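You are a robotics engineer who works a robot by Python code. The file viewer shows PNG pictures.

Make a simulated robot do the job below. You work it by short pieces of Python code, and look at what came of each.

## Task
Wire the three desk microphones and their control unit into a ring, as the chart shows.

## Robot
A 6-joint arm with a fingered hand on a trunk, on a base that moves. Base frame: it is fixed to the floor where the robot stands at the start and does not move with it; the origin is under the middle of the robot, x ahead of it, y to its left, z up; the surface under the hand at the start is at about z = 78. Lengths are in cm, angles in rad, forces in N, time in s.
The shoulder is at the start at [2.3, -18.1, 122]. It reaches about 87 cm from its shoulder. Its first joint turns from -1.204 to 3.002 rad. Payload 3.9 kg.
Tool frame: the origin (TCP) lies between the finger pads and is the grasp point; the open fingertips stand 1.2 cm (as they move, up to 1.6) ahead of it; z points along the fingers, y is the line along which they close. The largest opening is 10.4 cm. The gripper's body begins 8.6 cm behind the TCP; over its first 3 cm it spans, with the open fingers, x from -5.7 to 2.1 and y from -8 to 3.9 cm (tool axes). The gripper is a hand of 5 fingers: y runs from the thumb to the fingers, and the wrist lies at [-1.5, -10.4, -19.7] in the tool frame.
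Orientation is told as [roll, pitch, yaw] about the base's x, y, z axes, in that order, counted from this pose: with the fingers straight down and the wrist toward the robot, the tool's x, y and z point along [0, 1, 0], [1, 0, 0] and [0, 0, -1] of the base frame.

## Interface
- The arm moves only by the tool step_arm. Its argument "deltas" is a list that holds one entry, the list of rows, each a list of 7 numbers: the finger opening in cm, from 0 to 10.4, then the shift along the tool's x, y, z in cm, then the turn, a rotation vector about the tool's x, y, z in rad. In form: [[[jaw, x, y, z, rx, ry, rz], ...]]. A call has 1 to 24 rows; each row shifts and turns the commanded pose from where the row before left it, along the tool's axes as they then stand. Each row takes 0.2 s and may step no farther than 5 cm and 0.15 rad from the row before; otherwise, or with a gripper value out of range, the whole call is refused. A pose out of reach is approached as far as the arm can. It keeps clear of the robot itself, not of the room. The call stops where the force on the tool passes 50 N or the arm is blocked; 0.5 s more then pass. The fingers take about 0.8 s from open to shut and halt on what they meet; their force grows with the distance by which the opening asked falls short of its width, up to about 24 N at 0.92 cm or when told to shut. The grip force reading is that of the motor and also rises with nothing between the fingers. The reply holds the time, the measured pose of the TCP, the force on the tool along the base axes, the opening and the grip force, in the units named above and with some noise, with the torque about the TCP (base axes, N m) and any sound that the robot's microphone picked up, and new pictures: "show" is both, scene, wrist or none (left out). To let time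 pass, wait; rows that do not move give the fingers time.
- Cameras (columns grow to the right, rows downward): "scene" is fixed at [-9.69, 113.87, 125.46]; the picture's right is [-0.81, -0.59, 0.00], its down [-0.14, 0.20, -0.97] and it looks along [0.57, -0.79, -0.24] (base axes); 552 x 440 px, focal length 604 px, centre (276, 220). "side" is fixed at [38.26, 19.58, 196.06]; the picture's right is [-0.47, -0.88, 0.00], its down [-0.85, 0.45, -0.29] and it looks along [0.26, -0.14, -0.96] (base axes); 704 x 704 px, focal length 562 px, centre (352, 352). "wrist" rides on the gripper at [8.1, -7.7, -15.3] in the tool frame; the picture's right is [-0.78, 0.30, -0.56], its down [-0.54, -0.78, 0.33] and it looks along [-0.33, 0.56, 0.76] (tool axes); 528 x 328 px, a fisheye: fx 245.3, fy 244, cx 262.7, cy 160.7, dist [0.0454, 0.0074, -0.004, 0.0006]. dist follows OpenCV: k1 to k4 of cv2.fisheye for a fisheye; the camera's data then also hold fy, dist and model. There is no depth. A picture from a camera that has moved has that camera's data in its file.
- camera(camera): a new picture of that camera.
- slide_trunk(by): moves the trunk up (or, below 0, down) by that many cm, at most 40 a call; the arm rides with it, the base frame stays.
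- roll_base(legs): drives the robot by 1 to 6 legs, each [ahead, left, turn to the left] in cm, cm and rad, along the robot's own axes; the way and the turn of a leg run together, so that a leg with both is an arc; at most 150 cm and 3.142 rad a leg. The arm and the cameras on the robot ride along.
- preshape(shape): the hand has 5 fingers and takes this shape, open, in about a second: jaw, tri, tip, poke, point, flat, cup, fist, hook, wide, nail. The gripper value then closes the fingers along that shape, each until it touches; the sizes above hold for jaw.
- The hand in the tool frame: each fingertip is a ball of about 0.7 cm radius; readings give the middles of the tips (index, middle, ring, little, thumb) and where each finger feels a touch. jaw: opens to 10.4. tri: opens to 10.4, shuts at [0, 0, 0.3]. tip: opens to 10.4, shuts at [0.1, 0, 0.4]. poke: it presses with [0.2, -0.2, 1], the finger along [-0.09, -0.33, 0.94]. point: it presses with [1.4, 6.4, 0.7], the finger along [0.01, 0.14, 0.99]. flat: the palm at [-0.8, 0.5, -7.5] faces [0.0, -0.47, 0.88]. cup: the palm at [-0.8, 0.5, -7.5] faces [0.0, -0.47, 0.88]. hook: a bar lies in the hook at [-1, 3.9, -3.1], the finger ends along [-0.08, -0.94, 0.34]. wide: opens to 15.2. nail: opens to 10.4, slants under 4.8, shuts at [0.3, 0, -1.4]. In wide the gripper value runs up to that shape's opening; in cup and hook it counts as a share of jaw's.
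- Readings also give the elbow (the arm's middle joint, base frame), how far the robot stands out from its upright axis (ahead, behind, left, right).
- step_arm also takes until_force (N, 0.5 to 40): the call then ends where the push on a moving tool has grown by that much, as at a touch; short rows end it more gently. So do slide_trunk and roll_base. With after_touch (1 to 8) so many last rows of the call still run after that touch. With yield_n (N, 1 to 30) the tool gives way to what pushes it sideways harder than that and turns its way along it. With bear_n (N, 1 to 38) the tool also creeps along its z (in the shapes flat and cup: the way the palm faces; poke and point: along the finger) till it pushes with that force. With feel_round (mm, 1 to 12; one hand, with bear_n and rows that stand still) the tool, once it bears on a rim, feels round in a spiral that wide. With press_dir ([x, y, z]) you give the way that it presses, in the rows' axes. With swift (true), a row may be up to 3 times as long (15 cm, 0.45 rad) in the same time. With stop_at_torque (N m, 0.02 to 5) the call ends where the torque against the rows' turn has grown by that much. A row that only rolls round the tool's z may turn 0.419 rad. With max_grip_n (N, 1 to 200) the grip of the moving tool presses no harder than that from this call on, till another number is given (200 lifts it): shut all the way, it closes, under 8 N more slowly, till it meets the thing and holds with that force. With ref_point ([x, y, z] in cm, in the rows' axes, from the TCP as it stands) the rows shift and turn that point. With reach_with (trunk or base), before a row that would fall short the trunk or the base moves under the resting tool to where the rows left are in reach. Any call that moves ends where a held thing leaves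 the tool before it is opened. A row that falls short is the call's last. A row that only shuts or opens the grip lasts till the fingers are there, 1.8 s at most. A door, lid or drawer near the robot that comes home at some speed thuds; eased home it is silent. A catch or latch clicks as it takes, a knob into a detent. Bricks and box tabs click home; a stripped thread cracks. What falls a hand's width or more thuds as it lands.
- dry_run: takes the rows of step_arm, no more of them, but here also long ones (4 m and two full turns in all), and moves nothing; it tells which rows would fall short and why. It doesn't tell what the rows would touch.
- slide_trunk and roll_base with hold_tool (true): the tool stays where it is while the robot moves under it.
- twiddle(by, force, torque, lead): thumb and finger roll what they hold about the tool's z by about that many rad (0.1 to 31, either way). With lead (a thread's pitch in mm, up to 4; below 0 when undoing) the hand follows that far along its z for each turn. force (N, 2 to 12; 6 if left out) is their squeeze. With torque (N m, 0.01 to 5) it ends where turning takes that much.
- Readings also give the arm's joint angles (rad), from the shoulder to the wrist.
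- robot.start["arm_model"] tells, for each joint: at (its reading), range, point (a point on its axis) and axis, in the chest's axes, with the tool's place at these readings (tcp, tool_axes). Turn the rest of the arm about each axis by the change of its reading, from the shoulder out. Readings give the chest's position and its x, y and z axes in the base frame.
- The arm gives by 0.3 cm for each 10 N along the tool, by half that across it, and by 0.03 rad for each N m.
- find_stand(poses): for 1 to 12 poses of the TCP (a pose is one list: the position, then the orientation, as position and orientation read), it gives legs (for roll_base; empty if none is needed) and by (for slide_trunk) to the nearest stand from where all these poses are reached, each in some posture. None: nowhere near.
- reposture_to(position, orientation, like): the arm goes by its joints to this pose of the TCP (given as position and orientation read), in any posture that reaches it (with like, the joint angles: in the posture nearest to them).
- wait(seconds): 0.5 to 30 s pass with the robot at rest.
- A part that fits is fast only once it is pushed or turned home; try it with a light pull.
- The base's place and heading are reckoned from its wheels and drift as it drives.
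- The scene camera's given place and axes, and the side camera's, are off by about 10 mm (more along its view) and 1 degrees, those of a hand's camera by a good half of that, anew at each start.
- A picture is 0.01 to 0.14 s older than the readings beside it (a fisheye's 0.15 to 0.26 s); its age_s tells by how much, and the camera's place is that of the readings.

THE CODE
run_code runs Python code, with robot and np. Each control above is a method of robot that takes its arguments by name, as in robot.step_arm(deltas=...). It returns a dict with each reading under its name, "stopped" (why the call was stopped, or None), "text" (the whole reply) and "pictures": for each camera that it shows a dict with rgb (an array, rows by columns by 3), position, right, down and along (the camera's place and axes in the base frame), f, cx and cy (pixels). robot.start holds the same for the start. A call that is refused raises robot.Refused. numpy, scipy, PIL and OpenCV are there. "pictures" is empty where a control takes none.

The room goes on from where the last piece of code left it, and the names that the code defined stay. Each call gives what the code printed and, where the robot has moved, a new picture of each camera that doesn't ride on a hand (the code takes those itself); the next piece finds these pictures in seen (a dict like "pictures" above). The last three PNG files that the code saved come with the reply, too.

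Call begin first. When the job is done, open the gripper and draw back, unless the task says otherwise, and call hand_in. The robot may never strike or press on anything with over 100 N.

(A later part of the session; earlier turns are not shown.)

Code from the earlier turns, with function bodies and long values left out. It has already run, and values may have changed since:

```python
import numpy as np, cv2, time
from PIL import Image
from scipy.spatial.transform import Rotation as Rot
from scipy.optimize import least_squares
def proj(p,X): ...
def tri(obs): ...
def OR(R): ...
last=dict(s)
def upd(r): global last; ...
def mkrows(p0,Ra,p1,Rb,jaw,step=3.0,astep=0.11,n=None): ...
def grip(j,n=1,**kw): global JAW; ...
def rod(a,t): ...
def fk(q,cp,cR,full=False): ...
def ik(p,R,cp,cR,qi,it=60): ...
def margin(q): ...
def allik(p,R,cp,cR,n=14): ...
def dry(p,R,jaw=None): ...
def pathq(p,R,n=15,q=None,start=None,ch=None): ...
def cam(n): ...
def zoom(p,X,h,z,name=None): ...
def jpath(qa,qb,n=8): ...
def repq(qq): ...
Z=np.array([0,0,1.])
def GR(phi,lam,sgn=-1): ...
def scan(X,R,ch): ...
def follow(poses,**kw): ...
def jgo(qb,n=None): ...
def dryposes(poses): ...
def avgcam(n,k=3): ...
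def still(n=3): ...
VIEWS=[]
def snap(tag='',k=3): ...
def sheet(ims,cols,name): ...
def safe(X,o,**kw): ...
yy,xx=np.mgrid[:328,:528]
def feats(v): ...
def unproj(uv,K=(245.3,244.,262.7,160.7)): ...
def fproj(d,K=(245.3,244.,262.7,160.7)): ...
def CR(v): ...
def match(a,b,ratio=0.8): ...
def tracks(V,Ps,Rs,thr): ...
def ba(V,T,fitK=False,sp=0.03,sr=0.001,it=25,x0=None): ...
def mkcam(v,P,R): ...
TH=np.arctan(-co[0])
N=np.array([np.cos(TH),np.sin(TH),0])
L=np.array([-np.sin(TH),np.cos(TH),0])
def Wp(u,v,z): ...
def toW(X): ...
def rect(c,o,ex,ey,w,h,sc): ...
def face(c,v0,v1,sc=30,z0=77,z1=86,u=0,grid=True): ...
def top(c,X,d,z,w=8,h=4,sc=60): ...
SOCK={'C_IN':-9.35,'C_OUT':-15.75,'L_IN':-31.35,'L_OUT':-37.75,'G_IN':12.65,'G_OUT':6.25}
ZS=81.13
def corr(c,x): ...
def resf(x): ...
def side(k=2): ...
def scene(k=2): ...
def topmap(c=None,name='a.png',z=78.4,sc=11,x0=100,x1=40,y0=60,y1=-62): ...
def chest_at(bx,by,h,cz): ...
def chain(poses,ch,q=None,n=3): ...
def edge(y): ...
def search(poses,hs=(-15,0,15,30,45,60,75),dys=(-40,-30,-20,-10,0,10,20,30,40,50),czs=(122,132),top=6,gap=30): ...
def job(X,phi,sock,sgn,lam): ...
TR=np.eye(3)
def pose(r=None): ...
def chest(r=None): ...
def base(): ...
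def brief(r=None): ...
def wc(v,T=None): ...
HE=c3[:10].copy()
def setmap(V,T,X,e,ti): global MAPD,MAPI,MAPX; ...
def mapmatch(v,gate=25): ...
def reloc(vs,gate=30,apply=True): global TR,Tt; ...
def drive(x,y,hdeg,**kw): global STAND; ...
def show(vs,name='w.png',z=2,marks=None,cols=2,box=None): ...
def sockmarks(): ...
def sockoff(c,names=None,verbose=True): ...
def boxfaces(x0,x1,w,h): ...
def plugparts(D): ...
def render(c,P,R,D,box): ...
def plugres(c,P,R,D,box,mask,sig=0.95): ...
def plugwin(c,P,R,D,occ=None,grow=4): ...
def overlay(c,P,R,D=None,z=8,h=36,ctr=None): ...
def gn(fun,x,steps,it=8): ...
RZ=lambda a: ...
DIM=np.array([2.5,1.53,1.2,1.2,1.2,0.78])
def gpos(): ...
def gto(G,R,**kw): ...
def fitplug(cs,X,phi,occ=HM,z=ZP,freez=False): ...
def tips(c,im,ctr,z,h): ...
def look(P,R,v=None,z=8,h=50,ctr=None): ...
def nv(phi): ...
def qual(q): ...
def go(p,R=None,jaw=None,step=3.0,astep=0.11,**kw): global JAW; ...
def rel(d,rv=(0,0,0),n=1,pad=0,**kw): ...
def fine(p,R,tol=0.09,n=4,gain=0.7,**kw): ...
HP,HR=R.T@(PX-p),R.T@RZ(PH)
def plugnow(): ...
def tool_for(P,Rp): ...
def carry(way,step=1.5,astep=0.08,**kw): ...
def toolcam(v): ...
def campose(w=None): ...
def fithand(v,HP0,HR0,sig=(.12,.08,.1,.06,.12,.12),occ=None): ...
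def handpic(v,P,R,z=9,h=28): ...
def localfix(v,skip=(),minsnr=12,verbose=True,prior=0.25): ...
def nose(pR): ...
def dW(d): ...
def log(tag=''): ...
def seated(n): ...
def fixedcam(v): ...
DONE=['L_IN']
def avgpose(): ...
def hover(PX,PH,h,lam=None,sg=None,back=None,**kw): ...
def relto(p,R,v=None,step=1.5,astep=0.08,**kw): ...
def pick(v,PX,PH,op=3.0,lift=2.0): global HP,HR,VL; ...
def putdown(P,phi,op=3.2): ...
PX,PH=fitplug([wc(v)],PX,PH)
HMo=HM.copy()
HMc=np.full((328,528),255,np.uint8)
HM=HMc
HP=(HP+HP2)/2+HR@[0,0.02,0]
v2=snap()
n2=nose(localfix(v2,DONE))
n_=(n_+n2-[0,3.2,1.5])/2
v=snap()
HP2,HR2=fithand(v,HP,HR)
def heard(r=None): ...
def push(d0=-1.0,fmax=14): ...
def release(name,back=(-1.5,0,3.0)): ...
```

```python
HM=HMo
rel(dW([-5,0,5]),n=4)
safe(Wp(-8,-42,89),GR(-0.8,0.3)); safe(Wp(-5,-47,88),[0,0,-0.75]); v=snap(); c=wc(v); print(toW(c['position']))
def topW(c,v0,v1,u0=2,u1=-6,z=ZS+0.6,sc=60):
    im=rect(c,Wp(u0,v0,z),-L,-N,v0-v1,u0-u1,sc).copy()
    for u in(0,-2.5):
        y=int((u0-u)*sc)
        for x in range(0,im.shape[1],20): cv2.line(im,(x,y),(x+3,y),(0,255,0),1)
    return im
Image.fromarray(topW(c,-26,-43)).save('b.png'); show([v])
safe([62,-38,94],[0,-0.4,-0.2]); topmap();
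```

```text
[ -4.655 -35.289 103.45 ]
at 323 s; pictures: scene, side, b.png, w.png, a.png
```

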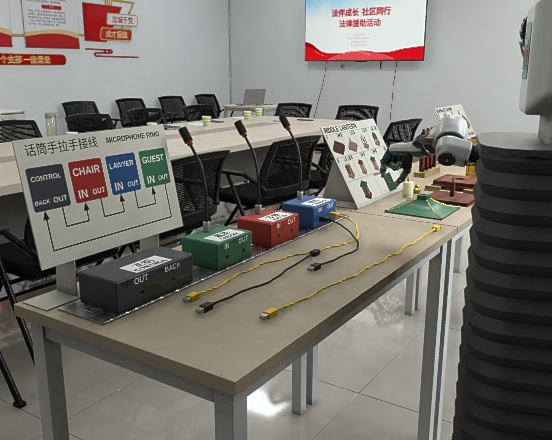

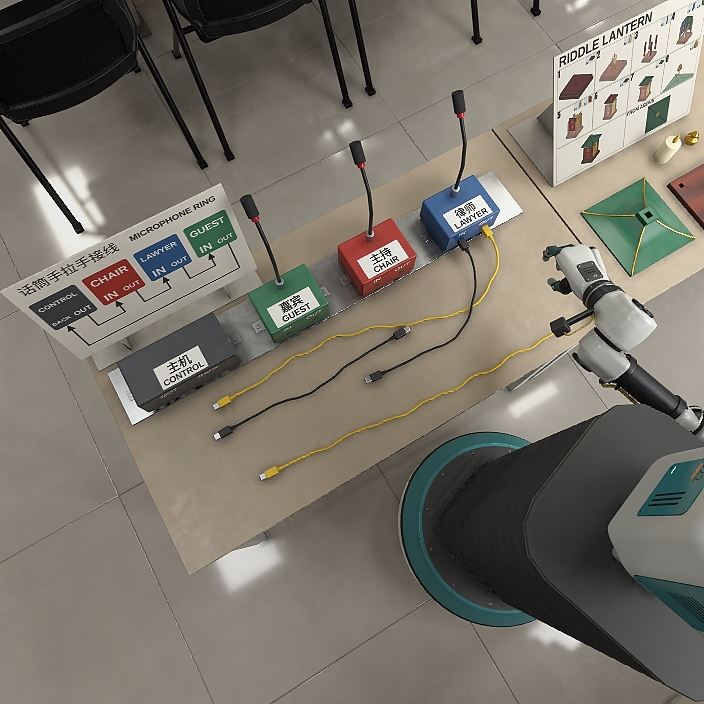

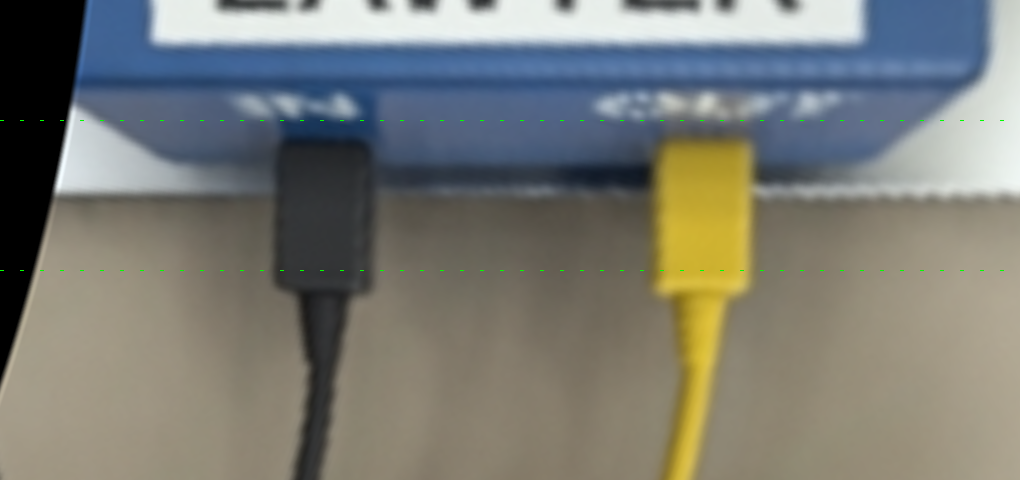

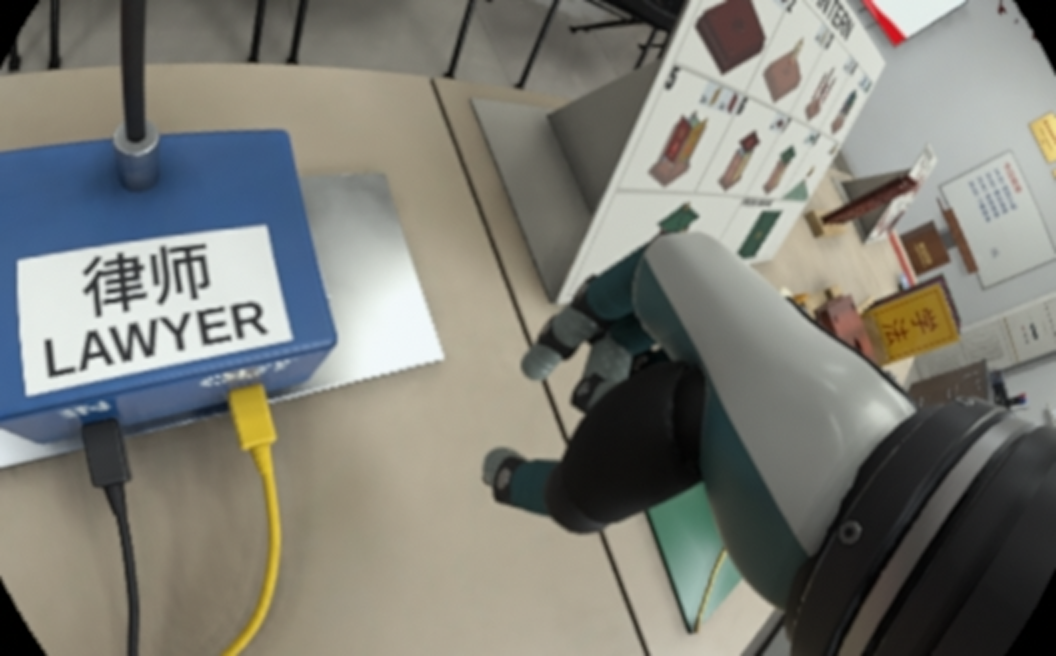

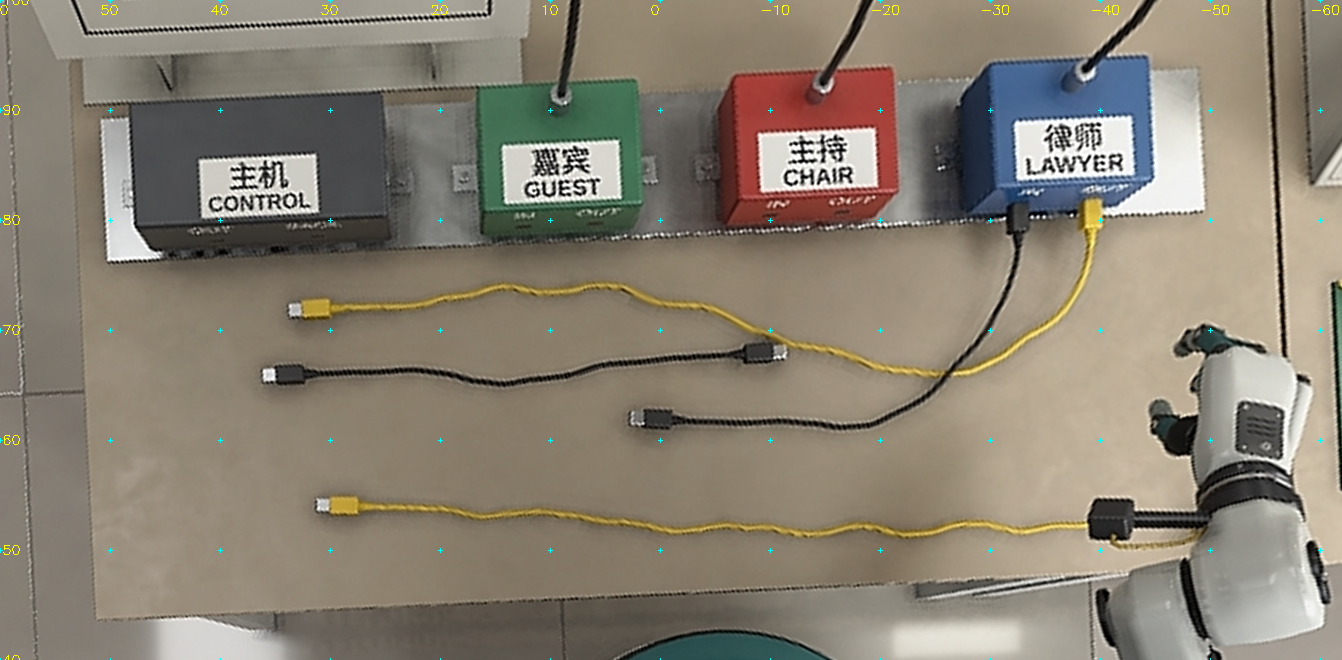

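```python
J1=[(np.array([66,33.5,79.]),GR(np.pi/2,.3,1)),(np.array([66,41.5,79.]),GR(np.pi/2,.3,1))]
print('shift');_=search(J1,hs=(0,20,40,60),dys=(-10,0,10,20,30,40),czs=(132,))
print('B1R');_=search(job([67.5,-1,79],-np.pi/2,'G_OUT',-1,0.5),hs=(10,20,30),dys=(10,15,20,25,30,35),czs=(132,))
for lam in (0.3,0.45):
    print('B2L',lam);_=search(job([62,0.3,79],np.pi/2,'C_OUT',1,lam),hs=(-10,0,10,20,30,40),dys=(10,20,30,40,50),czs=(122,132),top=4)
    print('Y1L',lam);_=search(job([72,31,79],np.pi/2,'G_IN',1,lam),hs=(-10,0,10,20,30,40),dys=(10,20,30,40,50),czs=(122,132),top=4)
print('B2L -x');_=search(job([62,0.3,79],np.pi/2,'C_OUT',-1,0.5),hs=(30,45,60,75,90),dys=(-40,-30,-20,-10,0,10,20),czs=(122,132),top=4)
print('Y1L -x');_=search(job([72,31,79],np.pi/2,'G_IN',-1,0.5),hs=(30,45,60,75,90),dys=(-40,-30,-20,-10,0,10,20),czs=(122,132),top=4)
```

```text
shift
(0.62, 20, 13.4, 57.5, 132) [-0.18  0.58  0.    1.6   0.59 -0.72  0.46] [-0.1   0.36  0.    1.64  0.36 -0.84  0.47]
(0.6, 0, 12.9, 67.5, 132) [ 0.32  0.37  0.    1.17  0.77 -0.93 -0.19] [ 0.26  0.21  0.    1.31  0.54 -0.96 -0.06]
(0.58, 60, 14.8, 27.5, 132) [-0.51  0.47  0.    1.82 -0.22 -0.86  1.59] [-0.26  0.27  0.    1.72 -0.28 -0.96  1.39]
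(0.45, 40, 13.9, 47.5, 132) [-0.58  0.7   0.    1.75  0.08 -0.55  1.32] [-0.37  0.45  0.    1.77  0.05 -0.76  1.08]
(0.44, 20, 12.9, 67.5, 132) [-0.23  0.81  0.    1.44  1.   -0.57  0.25] [-0.18  0.63  0.    1.56  0.67 -0.69  0.43]
(0.34, 40, 14.3, 37.5, 132) [-0.34  0.38  0.    1.78  0.01 -0.8   1.04] [-0.16  0.15  0.    1.7  -0.13 -0.89  0.92]
B1R
(0.53, 20, 14.8, 27.5, 132) [-0.05  0.27  0.    1.46 -0.44 -0.99  0.42] [ 0.31  0.58  0.    1.16  1.24 -1.1  -1.84]
(0.43, 30, 15.3, 17.5, 132) [-0.11  0.19  0.    1.54 -0.57 -1.14  0.57] [ 0.08  0.61  0.    1.45  1.14 -0.93 -1.52]
(0.41, 20, 14.6, 32.5, 132) [-0.09  0.4   0.    1.44 -0.33 -0.94  0.45] [ 0.35  0.66  0.    1.03  1.36 -1.13 -1.97]
(0.36, 30, 15.0, 22.5, 132) [-0.18  0.33  0.    1.57 -0.45 -1.1   0.61] [ 0.04  0.73  0.    1.4   1.32 -0.89 -1.62]
(0.34, 20, 15.0, 22.5, 132) [-0.01  0.15  0.    1.45 -0.56 -1.02  0.41] [ 0.3   0.48  0.    1.25  1.11 -1.1  -1.74]
(0.31, 10, 14.6, 32.5, 132) [ 0.1   0.21  0.    1.32 -0.42 -0.88  0.22] [ 0.64  0.43  0.    0.76  1.13 -1.22 -2.12]
B2L 0.3
(0.45, 20, 15.5, 12.2, 132) [-0.23  0.21  0.    1.81  0.18 -0.88  0.51] [ 0.4   0.24  0.    0.97 -0.48 -1.3   2.  ]
(0.44, 20, 15.1, 22.2, 132) [-0.36  0.55  0.    1.78  0.44 -0.7   0.6 ] [ 0.39  0.42  0.    0.89 -0.32 -1.18  1.94]
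(0.44, 30, 15.5, 12.2, 132) [-0.43  0.39  0.    1.87  0.12 -0.75  0.86] [ 0.2   0.43  0.    1.17 -0.28 -1.41  2.1 ]
(0.43, 0, 15.1, 22.2, 122) [ 0.09  0.2   0.    1.93  0.42 -1.29  0.19] [ 0.75  0.09  0.    0.89 -0.57 -1.28  1.66]
Y1L 0.3
(0.52, 20, 14.1, 41.7, 132) [ 0.13  0.22  0.    1.44  0.27 -0.87  0.4 ] [ 0.4   0.26  0.    0.97 -0.46 -1.29  1.99]
(0.45, 30, 14.1, 41.7, 132) [-0.07  0.42  0.    1.55  0.29 -0.79  0.67] [ 0.19  0.46  0.    1.17 -0.25 -1.39  2.1 ]
(0.45, 40, 14.1, 41.7, 132) [-0.33  0.63  0.    1.62  0.24 -0.65  1.05] [-0.1   0.68  0.    1.34  0.01 -1.44  2.32]
(0.44, 10, 13.2, 61.7, 122) [ 0.26  0.6   0.    1.51  0.77 -1.05  0.21] [ 0.65  0.48  0.    0.89 -0.24 -1.22  1.63]
B2L 0.45
(0.54, 20, 15.5, 12.2, 132) [-0.27  0.29  0.    1.8   0.4  -0.77  0.52] [ 0.31  0.24  0.    1.06 -0.54 -1.21  2.13]
(0.49, 30, 15.5, 12.2, 132) [-0.47  0.47  0.    1.84  0.28 -0.59  0.89] [ 0.11  0.43  0.    1.24 -0.35 -1.31  2.25]
(0.48, 0, 15.1, 22.2, 122) [ 0.07  0.3   0.    1.9   0.63 -1.2   0.25] [ 0.64  0.1   0.    1.03 -0.57 -1.19  1.74]
(0.47, 20, 15.1, 22.2, 132) [-0.38  0.62  0.    1.74  0.69 -0.57  0.54] [ 0.28  0.43  0.    1.   -0.36 -1.08  2.08]
Y1L 0.45
(0.59, 20, 14.1, 41.7, 132) [ 0.11  0.28  0.    1.43  0.49 -0.8   0.38] [ 0.3   0.27  0.    1.06 -0.52 -1.2   2.12]
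(0.57, 30, 14.1, 41.7, 132) [-0.1   0.48  0.    1.54  0.5  -0.67  0.65] [ 0.09  0.45  0.    1.24 -0.32 -1.29  2.25]
(0.54, 10, 13.7, 51.7, 122) [ 0.25  0.42  0.    1.61  0.69 -1.08  0.31] [ 0.48  0.33  0.    1.22 -0.38 -1.3   1.8 ]
(0.53, 20, 13.7, 51.7, 132) [ 0.05  0.52  0.    1.37  0.82 -0.73  0.26] [ 0.28  0.45  0.    0.98 -0.34 -1.06  2.08]
B2L -x
(0.4, 75, 17.9, -37.8, 132) [ 0.39  0.46  0.    1.06  1.23 -1.47 -2.29] [-0.37  0.77  0.    1.61  0.34 -0.5  -0.15]
(0.33, 75, 18.3, -47.8, 122) [ 0.7   0.39  0.    1.03  1.1  -1.6  -2.12] [-0.04  0.77  0.    1.76  0.42 -0.89 -0.23]
(0.32, 90, 18.3, -47.8, 132) [ 0.48  0.61  0.    0.77  1.35 -1.34 -2.35] [-0.48  0.89  0.    1.49  0.1  -0.43  0.36]
(0.3, 60, 17.4, -27.8, 132) [ 0.37  0.33  0.    1.18  1.1  -1.63 -2.36] [-0.25  0.69  0.    1.66  0.61 -0.6  -0.65]
Y1L -x
at 323 s; pictures: none, as the robot has not moved
```

```python
drive(13.4,55,20)
vs=[]
for X,o in [([62,18,93],[0,-0.4,-0.2]),([66,22,89],[0,-0.45,-0.3]),([68,28,88],[0,-0.5,-0.1])]:
    if safe(X,o): vs.append(snap(k=5)); reloc(vs[-1:],apply=len(vs)==1); sockoff(wc(vs[-1]))
show(vs,z=1.5,marks=sockmarks())
sheet([np.clip(face(wc(v),47,23,50).astype(float)*2,0,255).astype(np.uint8) for v in vs],1,'b.png')
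```

```text
base [13.702 52.412  0.369]
t 327.0 p [59.19 34.56 93.96] W [-18.19  35.46  93.96] o [-0.006 -0.402 -0.187] F [-0.2, 0.4, 0.2] T [0.0, 0.0, 0.03] w 3.44 g 0.1 stop None q [-0.41  0.13  0.    2.2  -0.56 -0.96  0.78]
skip [62, 18, 93] [0, -0.4, -0.2] False 0.1 [-1.03  1.41  0.    1.94 -0.65 -0.88  2.39]
reloc n [87] near [12] med 0.07 d [0.247 0.303 0.011] [-0.2 -0.2 -2.2]
    K_OUT dv -0.070 dz 0.208 snr 4 dist 29 cos 0.76
    K_BACK dv 0.070 dz 0.214 snr 4 dist 29 cos 0.76
reloc n [83] near [23] med 0.08 d [ 0.302 -0.063  0.001] [ 0.7  0.1 -0.4]
    K_OUT dv -0.127 dz 0.340 snr 4 dist 28 cos 0.80
    K_BACK dv 0.064 dz 0.316 snr 5 dist 29 cos 0.77
at 331 s; pictures: scene, side, w.png, b.png
```

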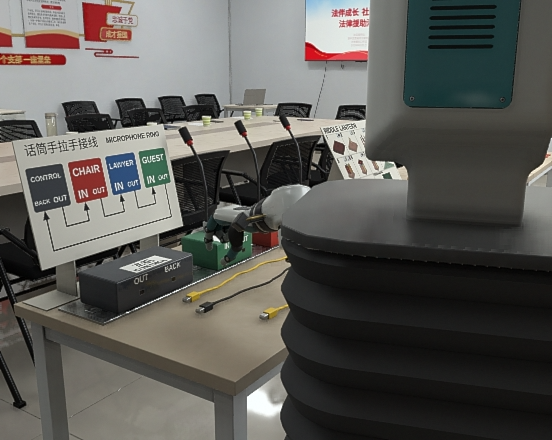

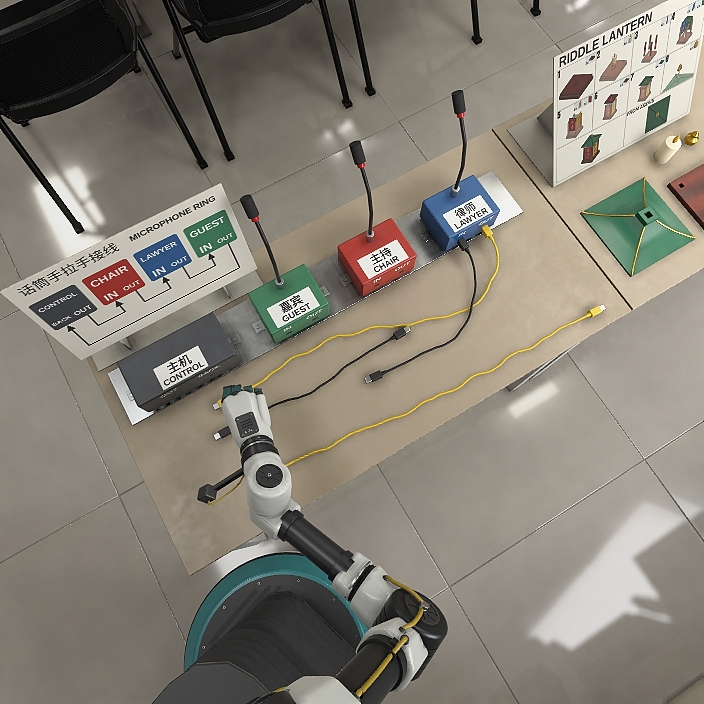

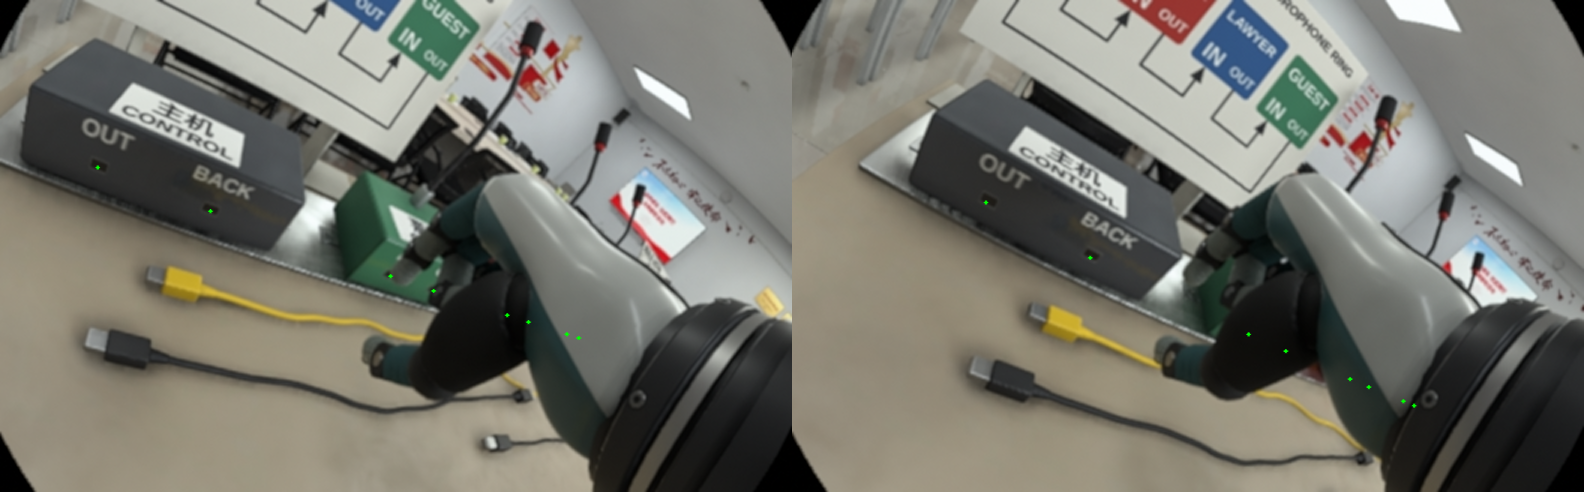

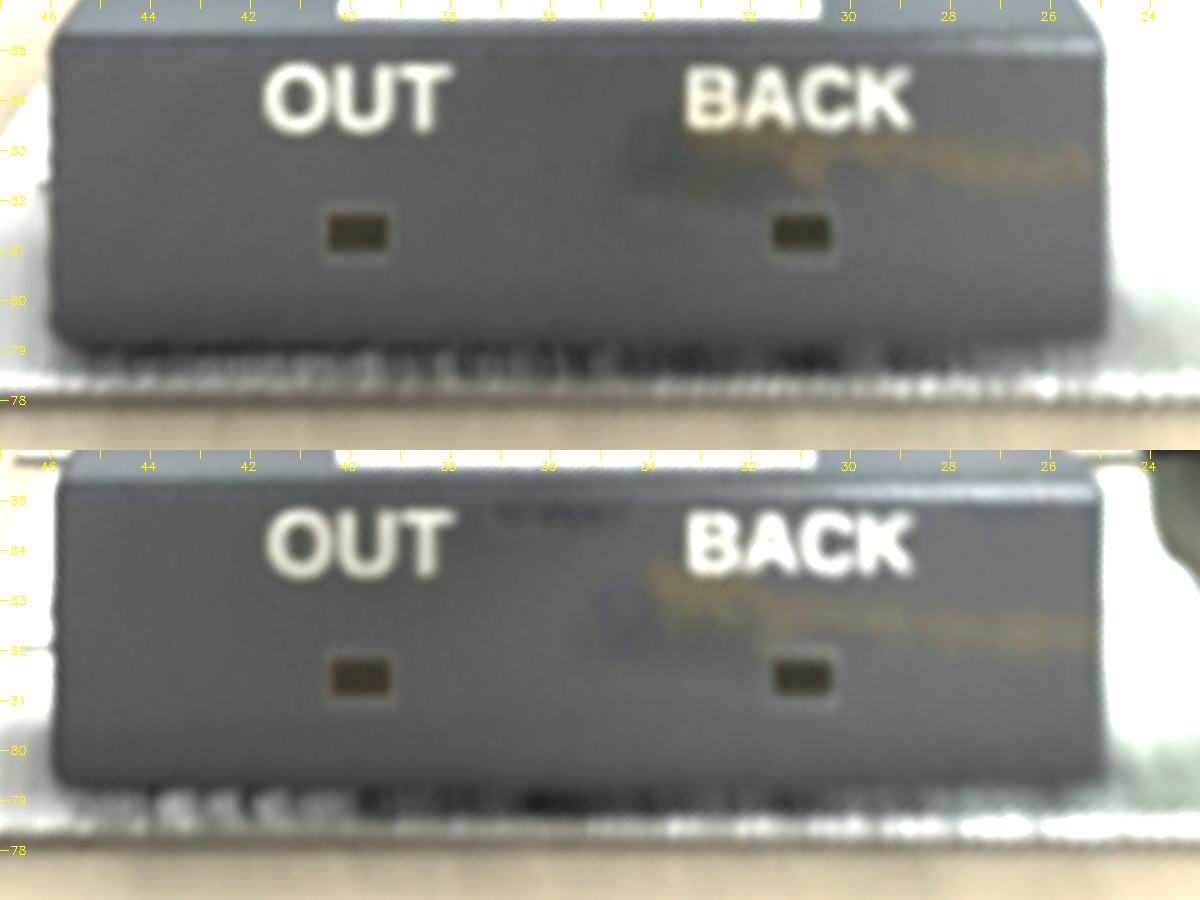

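```python
for X,o in [([68,30,94],[0,-0.5,0.2]),([66,24,98],[0,-0.4,-0.3]),([68,14,96],[0,-0.4,-0.4]),([68,8,92],[0,-0.45,-0.2]),([68,12,92],[0,-0.3,-0.8]),([68,22,92],[-0.1,-0.3,-0.8]),([68,34,90],[0,-0.35,-0.5]),([68,30,88],[-0.3,-0.3,0.4]),([69,26,86],[-0.45,-0.1,1.0]),([64,26,90],[0,-0.4,0])]:
    if safe(X,o): snap(k=4)
sheet([v['rgb'] for v in VIEWS[-9:]],3,'a.png'); print([(i,v['stand']) for i,v in enumerate(VIEWS)])
```

```text
skip [68, 14, 96] [0, -0.4, -0.4] False 0.3 [-0.81  1.39  0.    1.9  -0.27 -0.93  2.11]
skip [68, 8, 92] [0, -0.45, -0.2] False 0.0 [-1.15  1.8   0.    1.49 -0.86 -0.85  3.  ]
[(0, 0), (1, 0), (2, 0), (3, 0), (4, 0), (5, 0), (6, 0), (7, 0), (8, 0), (9, 0), (10, 0), (11, 0), (12, 0), (13, 0), (14, 0), (15, 0), (16, 0), (17, 0), (18, 0), (19, 0), (20, 1), (21, 1), (22, 1), (23, 1), (24, 1), (25, 2), (26, 2), (27, 2), (28, 2), (29, 2), (30, 2), (31, 2), (32, 2), (33, 2), (34, 2), (35, 2), (36, 2), (37, 2), (38, 2), (39, 2), (40, 2), (41, 3), (42, 3), (43, 3), (44, 3), (45, 3), (46, 3), (47, 3), (48, 3), (49, 3), (50, 3), (51, 3), (52, 3), (53, 3), (54, 4), (55, 4), (56, 4), (57, 4), (58, 4), (59, 4), (60, 4), (61, 4), (62, 4), (63, 4)]
at 350 s; pictures: scene, side, a.png
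```

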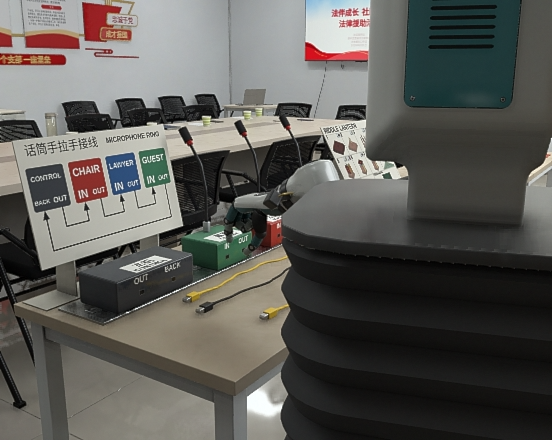

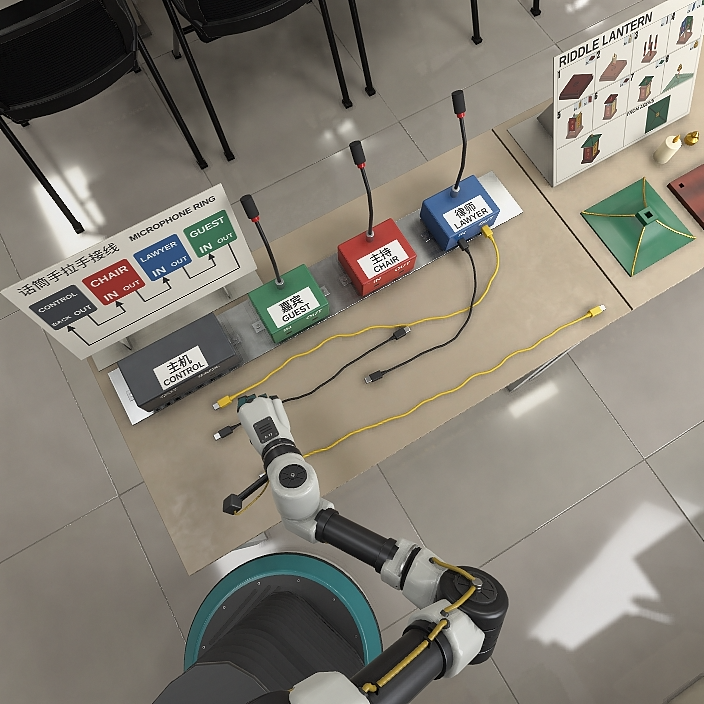

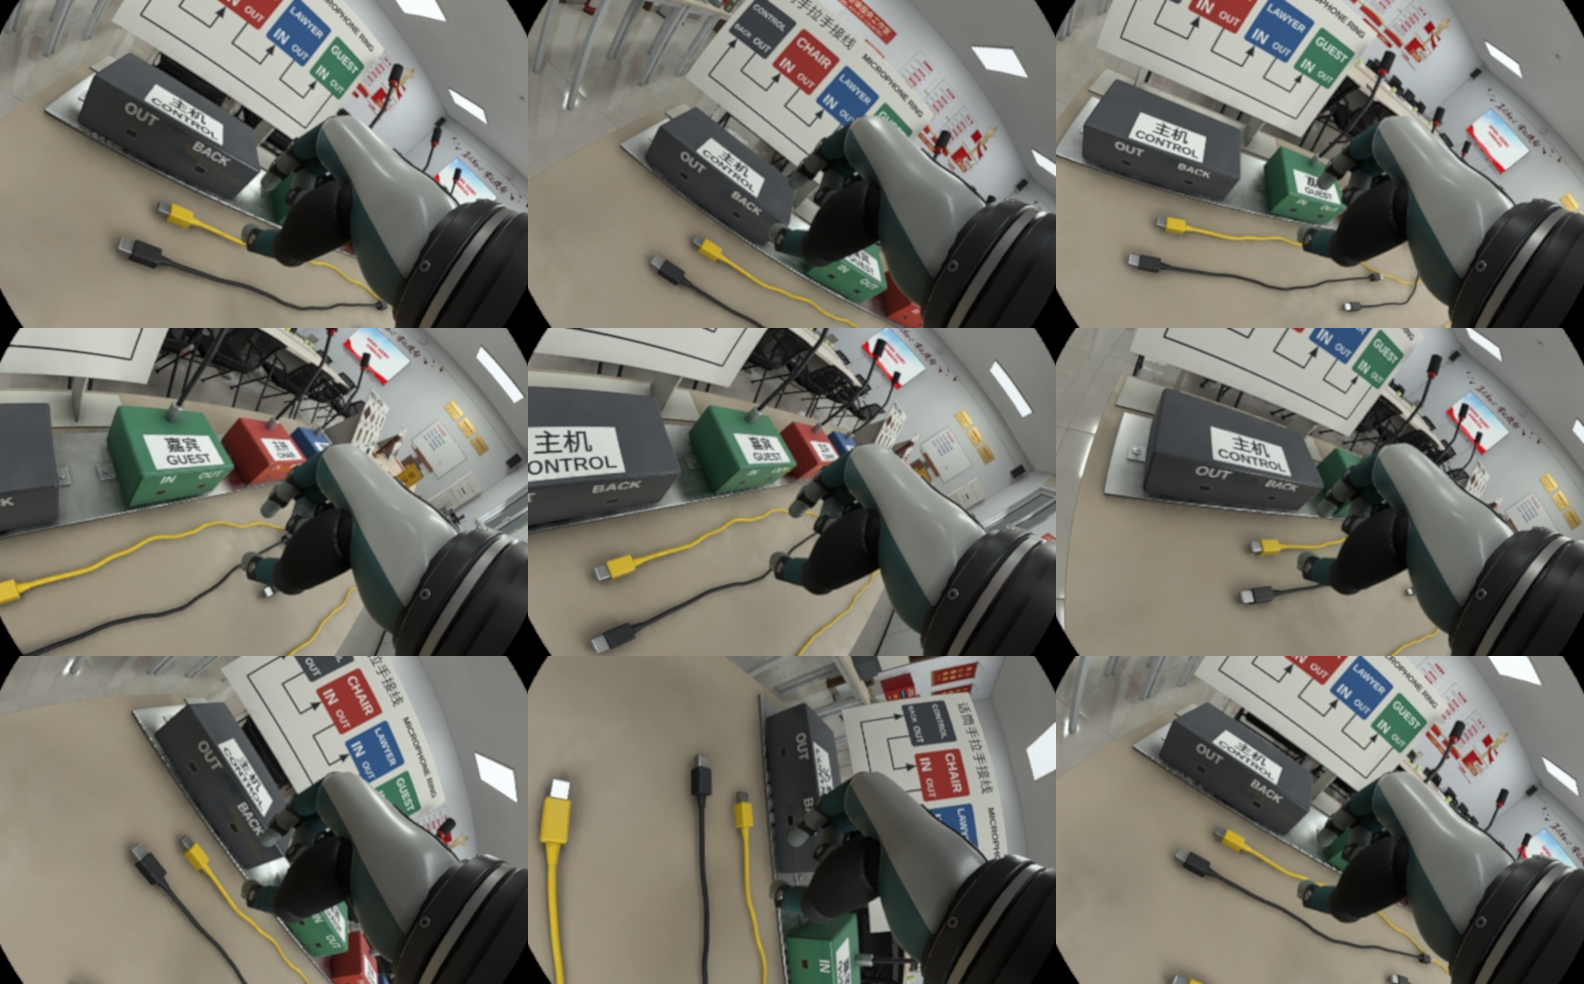

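```python
def ba2(V,T,sp=0.07,sr=0.0012,it=25,x0=None):
    Ps=np.array([v['position'] for v in V]); Rs=np.array([CR(v) for v in V]); nv=len(V); st=np.array([v['stand'] for v in V]); ns=st.max()+1
    vi=np.array([a for g,_ in T for a,i in g]); ti=np.array([k for k,(g,_) in enumerate(T) for a in g]); uv=np.array([V[a]['kp'][i] for g,_ in T for a,i in g])
    X=np.array([x for _,x in T]); ng=10+3*ns; nc=ng+6*nv; c=np.zeros(nc); c[:10]=HE
    if x0 is not None: c=x0.copy()
    K0=np.array([245.3,244.,262.7,160.7])
    def poses(c):
        d=c[ng:].reshape(nv,6); R=Rs@Rot.from_rotvec(c[3:6]).as_matrix()@Rot.from_rotvec(d[:,3:]).as_matrix(); P=Ps+Rs@c[:3]+d[:,:3]
        sx=c[10:ng].reshape(ns,3)[st]; Rz=Rot.from_euler('z',sx[:,2]).as_matrix(); return np.einsum('nij,nj->ni',Rz,P)+np.c_[sx[:,:2],np.zeros(nv)],Rz@R
    def res(c,X):
        P,R=poses(c); return fproj(np.einsum('nij,ni->nj',R[vi],X[ti]-P[vi]),K0+c[6:10])-uv
    pw=np.r_[[1/1.]*3,[1/.02]*3,[1/2.]*4,[1e3,1e3,1e5],np.tile([1,1,100],ns-1),np.tile([1/sp]*3+[1/sr]*3,nv)]; n=len(vi); lam=1e-3
    def cost(c,X): return np.log1p((res(c,X)**2).sum(1)/0.5**2).sum()*0.5**2/0.35**2+((c*pw)**2).sum()
    for k in range(it):
        r=res(c,X); w=1/(1+(r**2).sum(1)/0.5**2)/0.35**2; Jc=np.zeros((n,2,nc))
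        for j in range(ng):
            d=np.zeros(nc); d[j]=1e-5; Jc[:,:,j]=(res(c+d,X)-r)/1e-5
        for j in range(6):
            d=np.zeros(nc); d[ng+j::6]=1e-5; Jc[np.arange(n),:,ng+6*vi+j]=(res(c+d,X)-r)/1e-5
        Jp=np.stack([(res(c,X+1e-4*np.eye(3)[j])-r)/1e-4 for j in range(3)],2)
        Hpp=np.zeros((len(X),3,3)); np.add.at(Hpp,ti,np.einsum('n,nai,naj->nij',w,Jp,Jp)); gp=np.zeros((len(X),3)); np.add.at(gp,ti,np.einsum('n,nai,na->ni',w,Jp,r))
        Hcp=np.zeros((len(X),nc,3)); np.add.at(Hcp,ti,np.einsum('n,nai,naj->nij',w,Jc,Jp))
        J2=(Jc*np.sqrt(w)[:,None,None]).reshape(-1,nc); Hcc=J2.T@J2+np.diag(pw**2); gc=J2.T@(r*np.sqrt(w)[:,None]).ravel()+pw**2*c; c0=cost(c,X)
        for tr in range(8):
            Hi=np.linalg.inv(Hpp+lam*Hpp*np.eye(3)*0.01+1e-5*np.eye(3)); Wm=Hcp@Hi
            Sx=Hcc-np.einsum('pij,pkj->ik',Wm,Hcp,optimize=True); dc=-np.linalg.solve(Sx,gc-np.einsum('pij,pj->i',Wm,gp)); dX=-np.einsum('pij,pj->pi',Hi,gp+np.einsum('pij,i->pj',Hcp,dc))
            if cost(c+dc,X+dX)<c0: c=c+dc;X=X+dX;lam/=3;break
            lam*=8
    e=np.linalg.norm(res(c,X),axis=1); sd=np.sqrt(np.diag(np.linalg.inv(Sx)))
    print('median',np.median(e).round(3),'t',c[:3],'r',c[3:6]*1000,'K',c[6:10],'sd',sd[:3]); print(c[10:ng].reshape(ns,3)*[1,1,1e3]); print(' per view rms',c[ng:].reshape(nv,6).std(0)*[1,1,1,1e3,1e3,1e3])
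    return c,X,poses(c),e,vi,ti
V=[VIEWS[i] for i in list(range(24))+[25,26,32,34,41,42,45,53]+list(range(54,64))]
for v in V: feats(v)
cs0=[wc(v,(np.eye(3),np.zeros(3))) for v in V]
Ta=tracks(V,np.array([c['position'] for c in cs0]),np.array([CR(c) for c in cs0]),0.015); print(len(Ta))
cA,XA,(PA,RA),e,vi,ti=ba2(V,Ta,it=12)
Tb=tracks(V,PA,RA,0.006); print(len(Tb)); cA,XA,(PA,RA),e,vi,ti=ba2(V,Tb,x0=cA,it=15)
cnt=np.bincount(ti); em=np.array([e[ti==k].max() for k in range(len(XA))]); QW=toW(XA)
for a_,b_ in((-42,-27),(-20,-5),(2,17),(24,47)):
    m=(QW[:,1]>a_)&(QW[:,1]<b_)&(cnt>=4)&(em<0.8)
    mf=m&(abs(QW[:,0])<.5)&(QW[:,2]>82.8)&(QW[:,2]<84.5); mt=m&(QW[:,0]>1)&(QW[:,0]<6)&(abs(QW[:,2]-85.1)<.5)
    print(a_,b_,'face u',np.median(QW[mf,0]).round(3),mf.sum(),'top z',np.median(QW[mt,2]).round(3),mt.sum())
m=(XA[:,1]>10)&(XA[:,1]<55)&(XA[:,0]>80)&(XA[:,0]<115)&(XA[:,2]>87)&(cnt>=4)&(em<.8); Qc=XA[m]; co=np.linalg.lstsq(np.c_[Qc[:,1],Qc[:,2]-100,np.ones(len(Qc))],Qc[:,0],rcond=None)[0]; print('chart',co,Qc[:,2].min(),Qc[:,2].max())
```

```text
1787
median 0.174 t [ 0.     0.009 -0.57 ] r [5.869 1.814 0.537] K [-0.087  0.03  -1.337 -0.834] sd [0.039 0.03  0.035]
[[ 0.     0.     0.   ]
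 [-0.098 -0.111  0.131]
 [-0.116 -0.138  0.943]
 [-0.114 -0.109  0.905]
 [-0.067  0.274 -2.274]]
 per view rms [0.056 0.044 0.048 0.883 0.813 0.937]
1873
median 0.167 t [-0.002  0.007 -0.591] r [5.998 2.078 0.406] K [ 0.014  0.06  -1.315 -0.847] sd [0.038 0.029 0.034]
[[ 0.     0.     0.   ]
 [-0.096 -0.089  0.041]
 [-0.117 -0.114  0.859]
 [-0.117 -0.105  0.904]
 [-0.069  0.222 -2.304]]
 per view rms [0.06  0.045 0.05  0.916 0.797 0.966]
-42 -27 face u -0.006 15 top z 85.318 47
-20 -5 face u -0.014 5 top z 85.27 37
2 17 face u -0.044 6 top z 85.195 4
24 47 face u 0.103 15 top z 85.299 34
chart [-0.043  0.218 95.924] 89.38127084224243 109.72640980023607
at 350 s; pictures: none, as the robot has not moved
```

```python
HE_old=HE.copy(); HE=cA[:10].copy(); KK=np.array([245.3,244.,262.7,160.7])+HE[6:10]
CV=[mkcam(v,P_,R_) for v,P_,R_ in zip(V,PA,RA)]; setmap(V,Tb,XA,e,ti)
sx=cA[10:25].reshape(5,3)[4]; TR=RZ(sx[2]); Tt=np.array([sx[0],sx[1],0.])
from scipy.special import erf
def sockoff(c,names=None,verbose=True,mincos=0.2):
    out={}
    for n in names or SOCK:
        X=Wp(0,SOCK[n],ZS); uv=proj(c,X); d=c['position']-X; dist=np.linalg.norm(d)
        if not(6<uv[0]<521 and 6<uv[1]<321) or dist>45: continue
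        if HM[int(uv[1])-4:int(uv[1])+5,int(uv[0])-4:int(uv[0])+5].min()==0: continue
        if -d@N/dist<mincos: continue
        sc=20; im=rect(c,Wp(0,SOCK[n]+1.5,ZS+1.2),-L,-Z,3.0,2.4,sc).astype(np.float32); g=im[...,2] if n[0]=='K' else im.max(2)
        jj,ii=np.meshgrid((np.arange(g.shape[1])+.5)/sc-1.5,(np.arange(g.shape[0])+.5)/sc-1.2)
        def mod(x):
            rc=lambda a,b:(erf((jj-x[0]+a)/x[2])-erf((jj-x[0]-a)/x[2]))*(erf((ii-x[1]+b)/x[3])-erf((ii-x[1]-b)/x[3]))/4
            m=rc(.63,.42); A=np.stack([m,m*0+1,jj,ii]+([rc(.76,.55)-m] if n[0]=='K' else []),-1).reshape(g.size,-1); co=np.linalg.lstsq(A,g.ravel(),rcond=None)[0]; return A@co-g.ravel(),co
        f=min((least_squares(lambda x:mod(x)[0],[a,b,.2,.2],bounds=([-.8,-.7,.05,.05],[.8,.7,.8,.8])) for a,b in(((0,0),(.3,0),(-.3,0),(0,.3),(0,-.3)) if n[0]=='K' else ((0,0),))),key=lambda f:f.cost); co=mod(f.x)[1]; rms=f.fun.std()
        out[n]=(-f.x[0],-f.x[1],-co[0]/rms)
        if verbose: print('   ',n,'dv %.3f dz %.3f snr %.0f dist %.0f cos %.2f'%(*out[n],dist,-d@N/dist))
    return out
OBS={n:[] for n in SOCK}
for c,v in zip(CV,V):
    for n,o in sockoff(c,verbose=False,mincos=0.4).items():
        if o[2]>(8 if n[0]=='K' else 18) and not(v['stand']>=3 and n[0]=='L'): OBS[n].append((c,*proj(c,Wp(0,SOCK[n]+o[0],ZS+o[1])),o))
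for n,ob in OBS.items():
    X,rs=tri([o[:3] for o in ob]); print(n,len(ob),toW(X),'res',np.abs(rs).mean().round(2),'on plane',SOCK[n]+np.median([o[3][0] for o in ob]).round(3),ZS+np.median([o[3][1] for o in ob]).round(3))
cs=CV[-10:]
PX,PH=fitplug([cs[i] for i in(0,1,2,3,7,8,9)],[66,33.5],np.pi/2,z=78.7,freez=True)
```

```text
C_IN 12 [-0.022 -9.385 81.291] res 0.06 on plane -9.372 81.27799999999999
C_OUT 13 [ -0.023 -15.769  81.295] res 0.07 on plane -15.766 81.274
L_IN 13 [ -0.003 -31.356  81.256] res 0.05 on plane -31.356 81.255
L_OUT 12 [ -0.027 -37.741  81.282] res 0.05 on plane -37.751 81.261
G_IN 4 [ 0.101 12.48  81.277] res 0.18 on plane 12.598 81.38799999999999
G_OUT 3 [-0.003  6.147 81.318] res 0.08 on plane 6.158 81.30199999999999
K_OUT 8 [ 0.151 39.762 81.263] res 0.06 on plane 39.745999999999995 81.386
K_BACK 8 [ 0.109 30.799 81.294] res 0.04 on plane 30.834 81.38799999999999
plug [65.995 33.56   1.626 78.727] rms 8.3
at 350 s; pictures: none, as the robot has not moved
```

```python
Xs={n:tri([o[:3] for o in ob])[0] for n,ob in OBS.items()}
A_=np.array([Xs[n] for n in Xs]); co=np.polyfit(A_[:,1],A_[:,0],1)
TH=np.arctan(-co[0]); N=np.array([np.cos(TH),np.sin(TH),0]); L=np.array([-np.sin(TH),np.cos(TH),0]); O=np.array([co[1],0,0.]); ZS=81.28; ZP=78.73
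SOCK={n:round(float(toW(X)[1]),2) for n,X in Xs.items()}; SOCK['G_IN']=12.55; SOCK['G_OUT']=6.16; print(TH,SOCK,toW(A_)[:,0])
def fitplug(cs,X,phi,occ=None,z=None,freez=False):
    z=ZP if z is None else z; occ=HMo if occ is None else occ
    x=np.array([X[0],X[1],phi,z]); k=4 if freez else 3
    mk=lambda y:(np.array([y[0],y[1],y[3] if freez else z]),RZ(y[2]))
    for rep,gr in enumerate((7,4,4)):
        wins=[plugwin(c,*mk(x),DIM,occ,gr) for c in cs]
        y,r=gn(lambda y:np.concatenate([plugres(c,*mk(y),DIM,*w) for c,w in zip(cs,wins)]),x[:k],np.array([.03,.03,.02,.03][:k])*(3 if rep==0 else 1),6); x[:k]=y
    print('plug',x.round(3),'rms %.1f'%r.std()); return mk(x)[0],x[2]
LAM=0.4; SG=1; PX[2]=ZP
print(hover(PX,PH,4.5,back=2.5)); v=snap(); brief(); PX,PH=fitplug([wc(v)],PX,PH)
Image.fromarray(look(PX,RZ(PH))).save('a.png'); show([v])
```

```text
0.044812155041721216 {'C_IN': -9.38, 'C_OUT': -15.77, 'L_IN': -31.35, 'L_OUT': -37.74, 'G_IN': 12.55, 'G_OUT': 6.16, 'K_OUT': 39.76, 'K_BACK': 30.8} [-0.037 -0.024  0.032  0.022  0.036 -0.054  0.023  0.002]
True
t 353.1 p [66.31 30.87 83.54] W [-11.36  31.41  83.54] o [ 0.397 -0.004  0.049] F [-0.47, 0.29, -0.08] T [-0.02, -0.03, 0.0] w 3.44 g 0.0 stop None q [-0.26  0.72  0.    1.76  0.72 -0.71  0.56]
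plug [65.986 33.438  1.628 78.73 ] rms 7.6
at 353 s; pictures: scene, side, a.png, w.png
```

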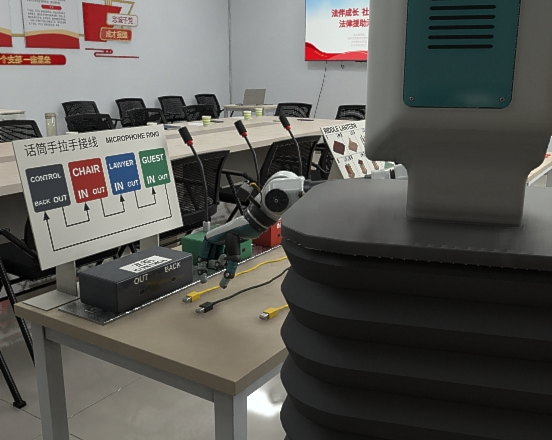

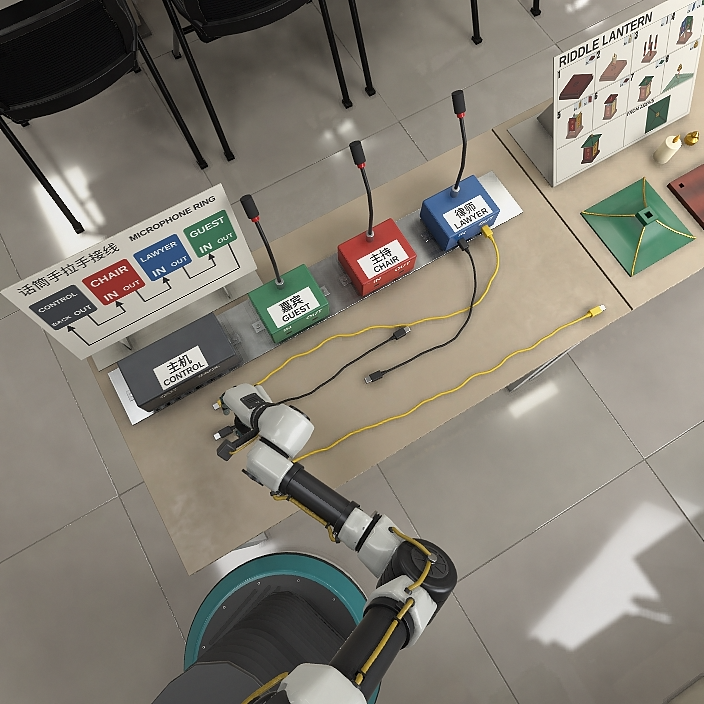

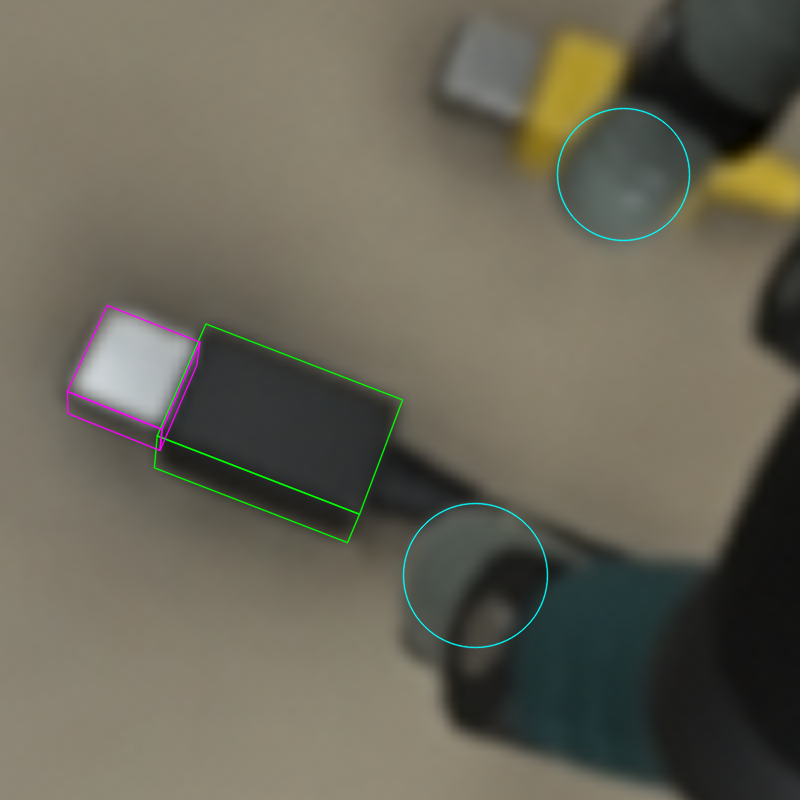

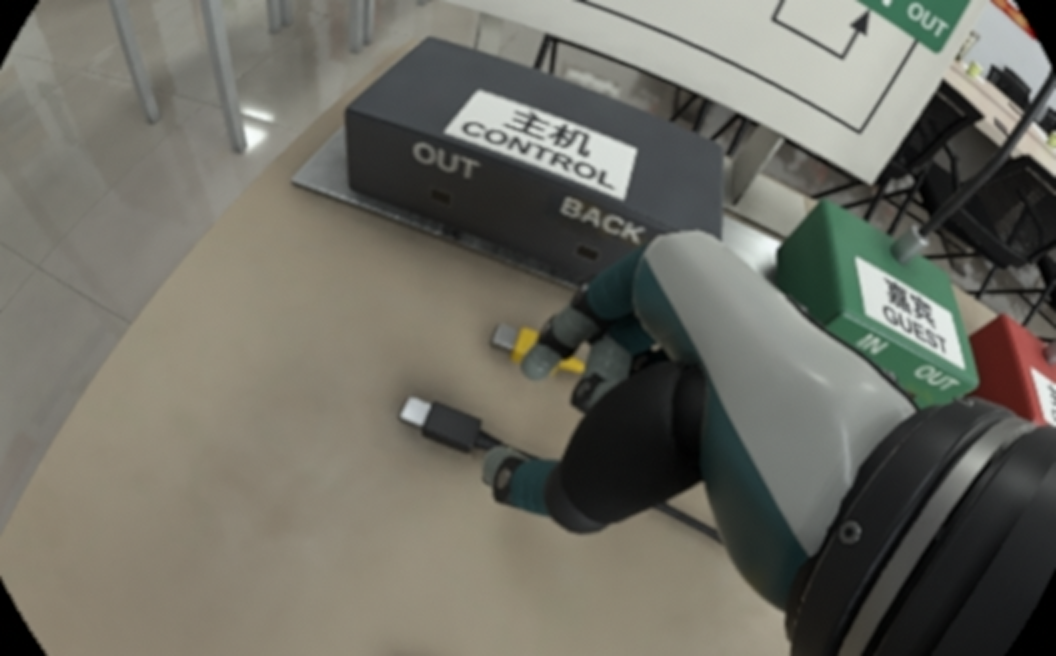

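```python
if pick(v,PX,PH,op=3.0,lift=1.0):
    carry([([65.3,41.5,ZP+1],PH)]); v=snap(); HP2,HR2=fithand(v,HP,HR); sheet([handpic(v,HP,HR,h=32),handpic(v,HP2,HR2,h=32)],2,'b.png')
    putdown([65.3,41.5,ZP],PH); safe([62,36,93],[0,-0.4,-0.2]); topmap(name='c.png')
```

```text
STOP stopped in row 11: the force on the tool changed by as much as was asked; the commanded pose now lies on the row's line, as far along as the tool got
touch G z [66.08 33.42 79.06] [None, None, None, None, [-0.5, -2.53, 1.22]] [0.3, 0.6, 0.6]
t 362.9 p [66.   33.37 79.16] W [-11.57  33.92  79.16] o [ 0.4   -0.003  0.058] F [-0.1, 0.05, 0.32] T [0.01, 0.03, 0.01] w 1.67 g 18.1 stop None q [-0.18  0.56  0.    1.65  0.68 -0.72  0.42]
    {'touch': [[0.14, 0.82, 0.34], None, None, None, [0.11, -0.81, 0.26]]}
[0.27, 1.21, 0.3] [0.12, -1.31, 0.2]
HP from table [-0.15 -0.03  0.51]
t 365.0 p [65.93 33.36 80.29] W [-11.64  33.92  80.29] o [ 0.4   -0.003  0.058] F [-0.09, -0.49, -0.27] T [0.05, 0.02, -0.02] w 1.67 g 18.1 stop None q [-0.19  0.58  0.    1.69  0.67 -0.73  0.45]
    {'touch': [[0.19, 0.88, 0.28], None, None, None, [0.12, -0.77, 0.15]]}
HP nominal [ 0.11 -0.03  0.69] [0.27, 1.21, 0.3] [0.12, -1.31, 0.2]
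  at [65.3 41.5 79.7] 1.63 [0.2, 0.4, 0.0] 1.47 17.7
in-hand change (plug axes) [-0.043 -0.135  0.124  0.025  0.042 -0.104] rms 8.8 nose shift [-0.04 -0.39  0.02]
  at [65.3 41.5 79.7] 1.63 [0.1, 0.3, -0.5] 1.48 18.4
STOP stopped in row 9: the force on the tool changed by as much as was asked; the commanded pose now lies on the row's line, as far along as the tool got
t 373.4 p [65.23 40.95 83.45] W [-12.    41.53  83.45] o [0.405 0.01  0.057] F [1.2, -0.3, -0.5] T [0.01, 0.02, 0.0] w 3.29 g 0.0 stop None q [-0.13  0.38  0.    1.83  0.45 -0.94  0.52]
at 375 s; pictures: scene, side, a.png, b.png, c.png
```

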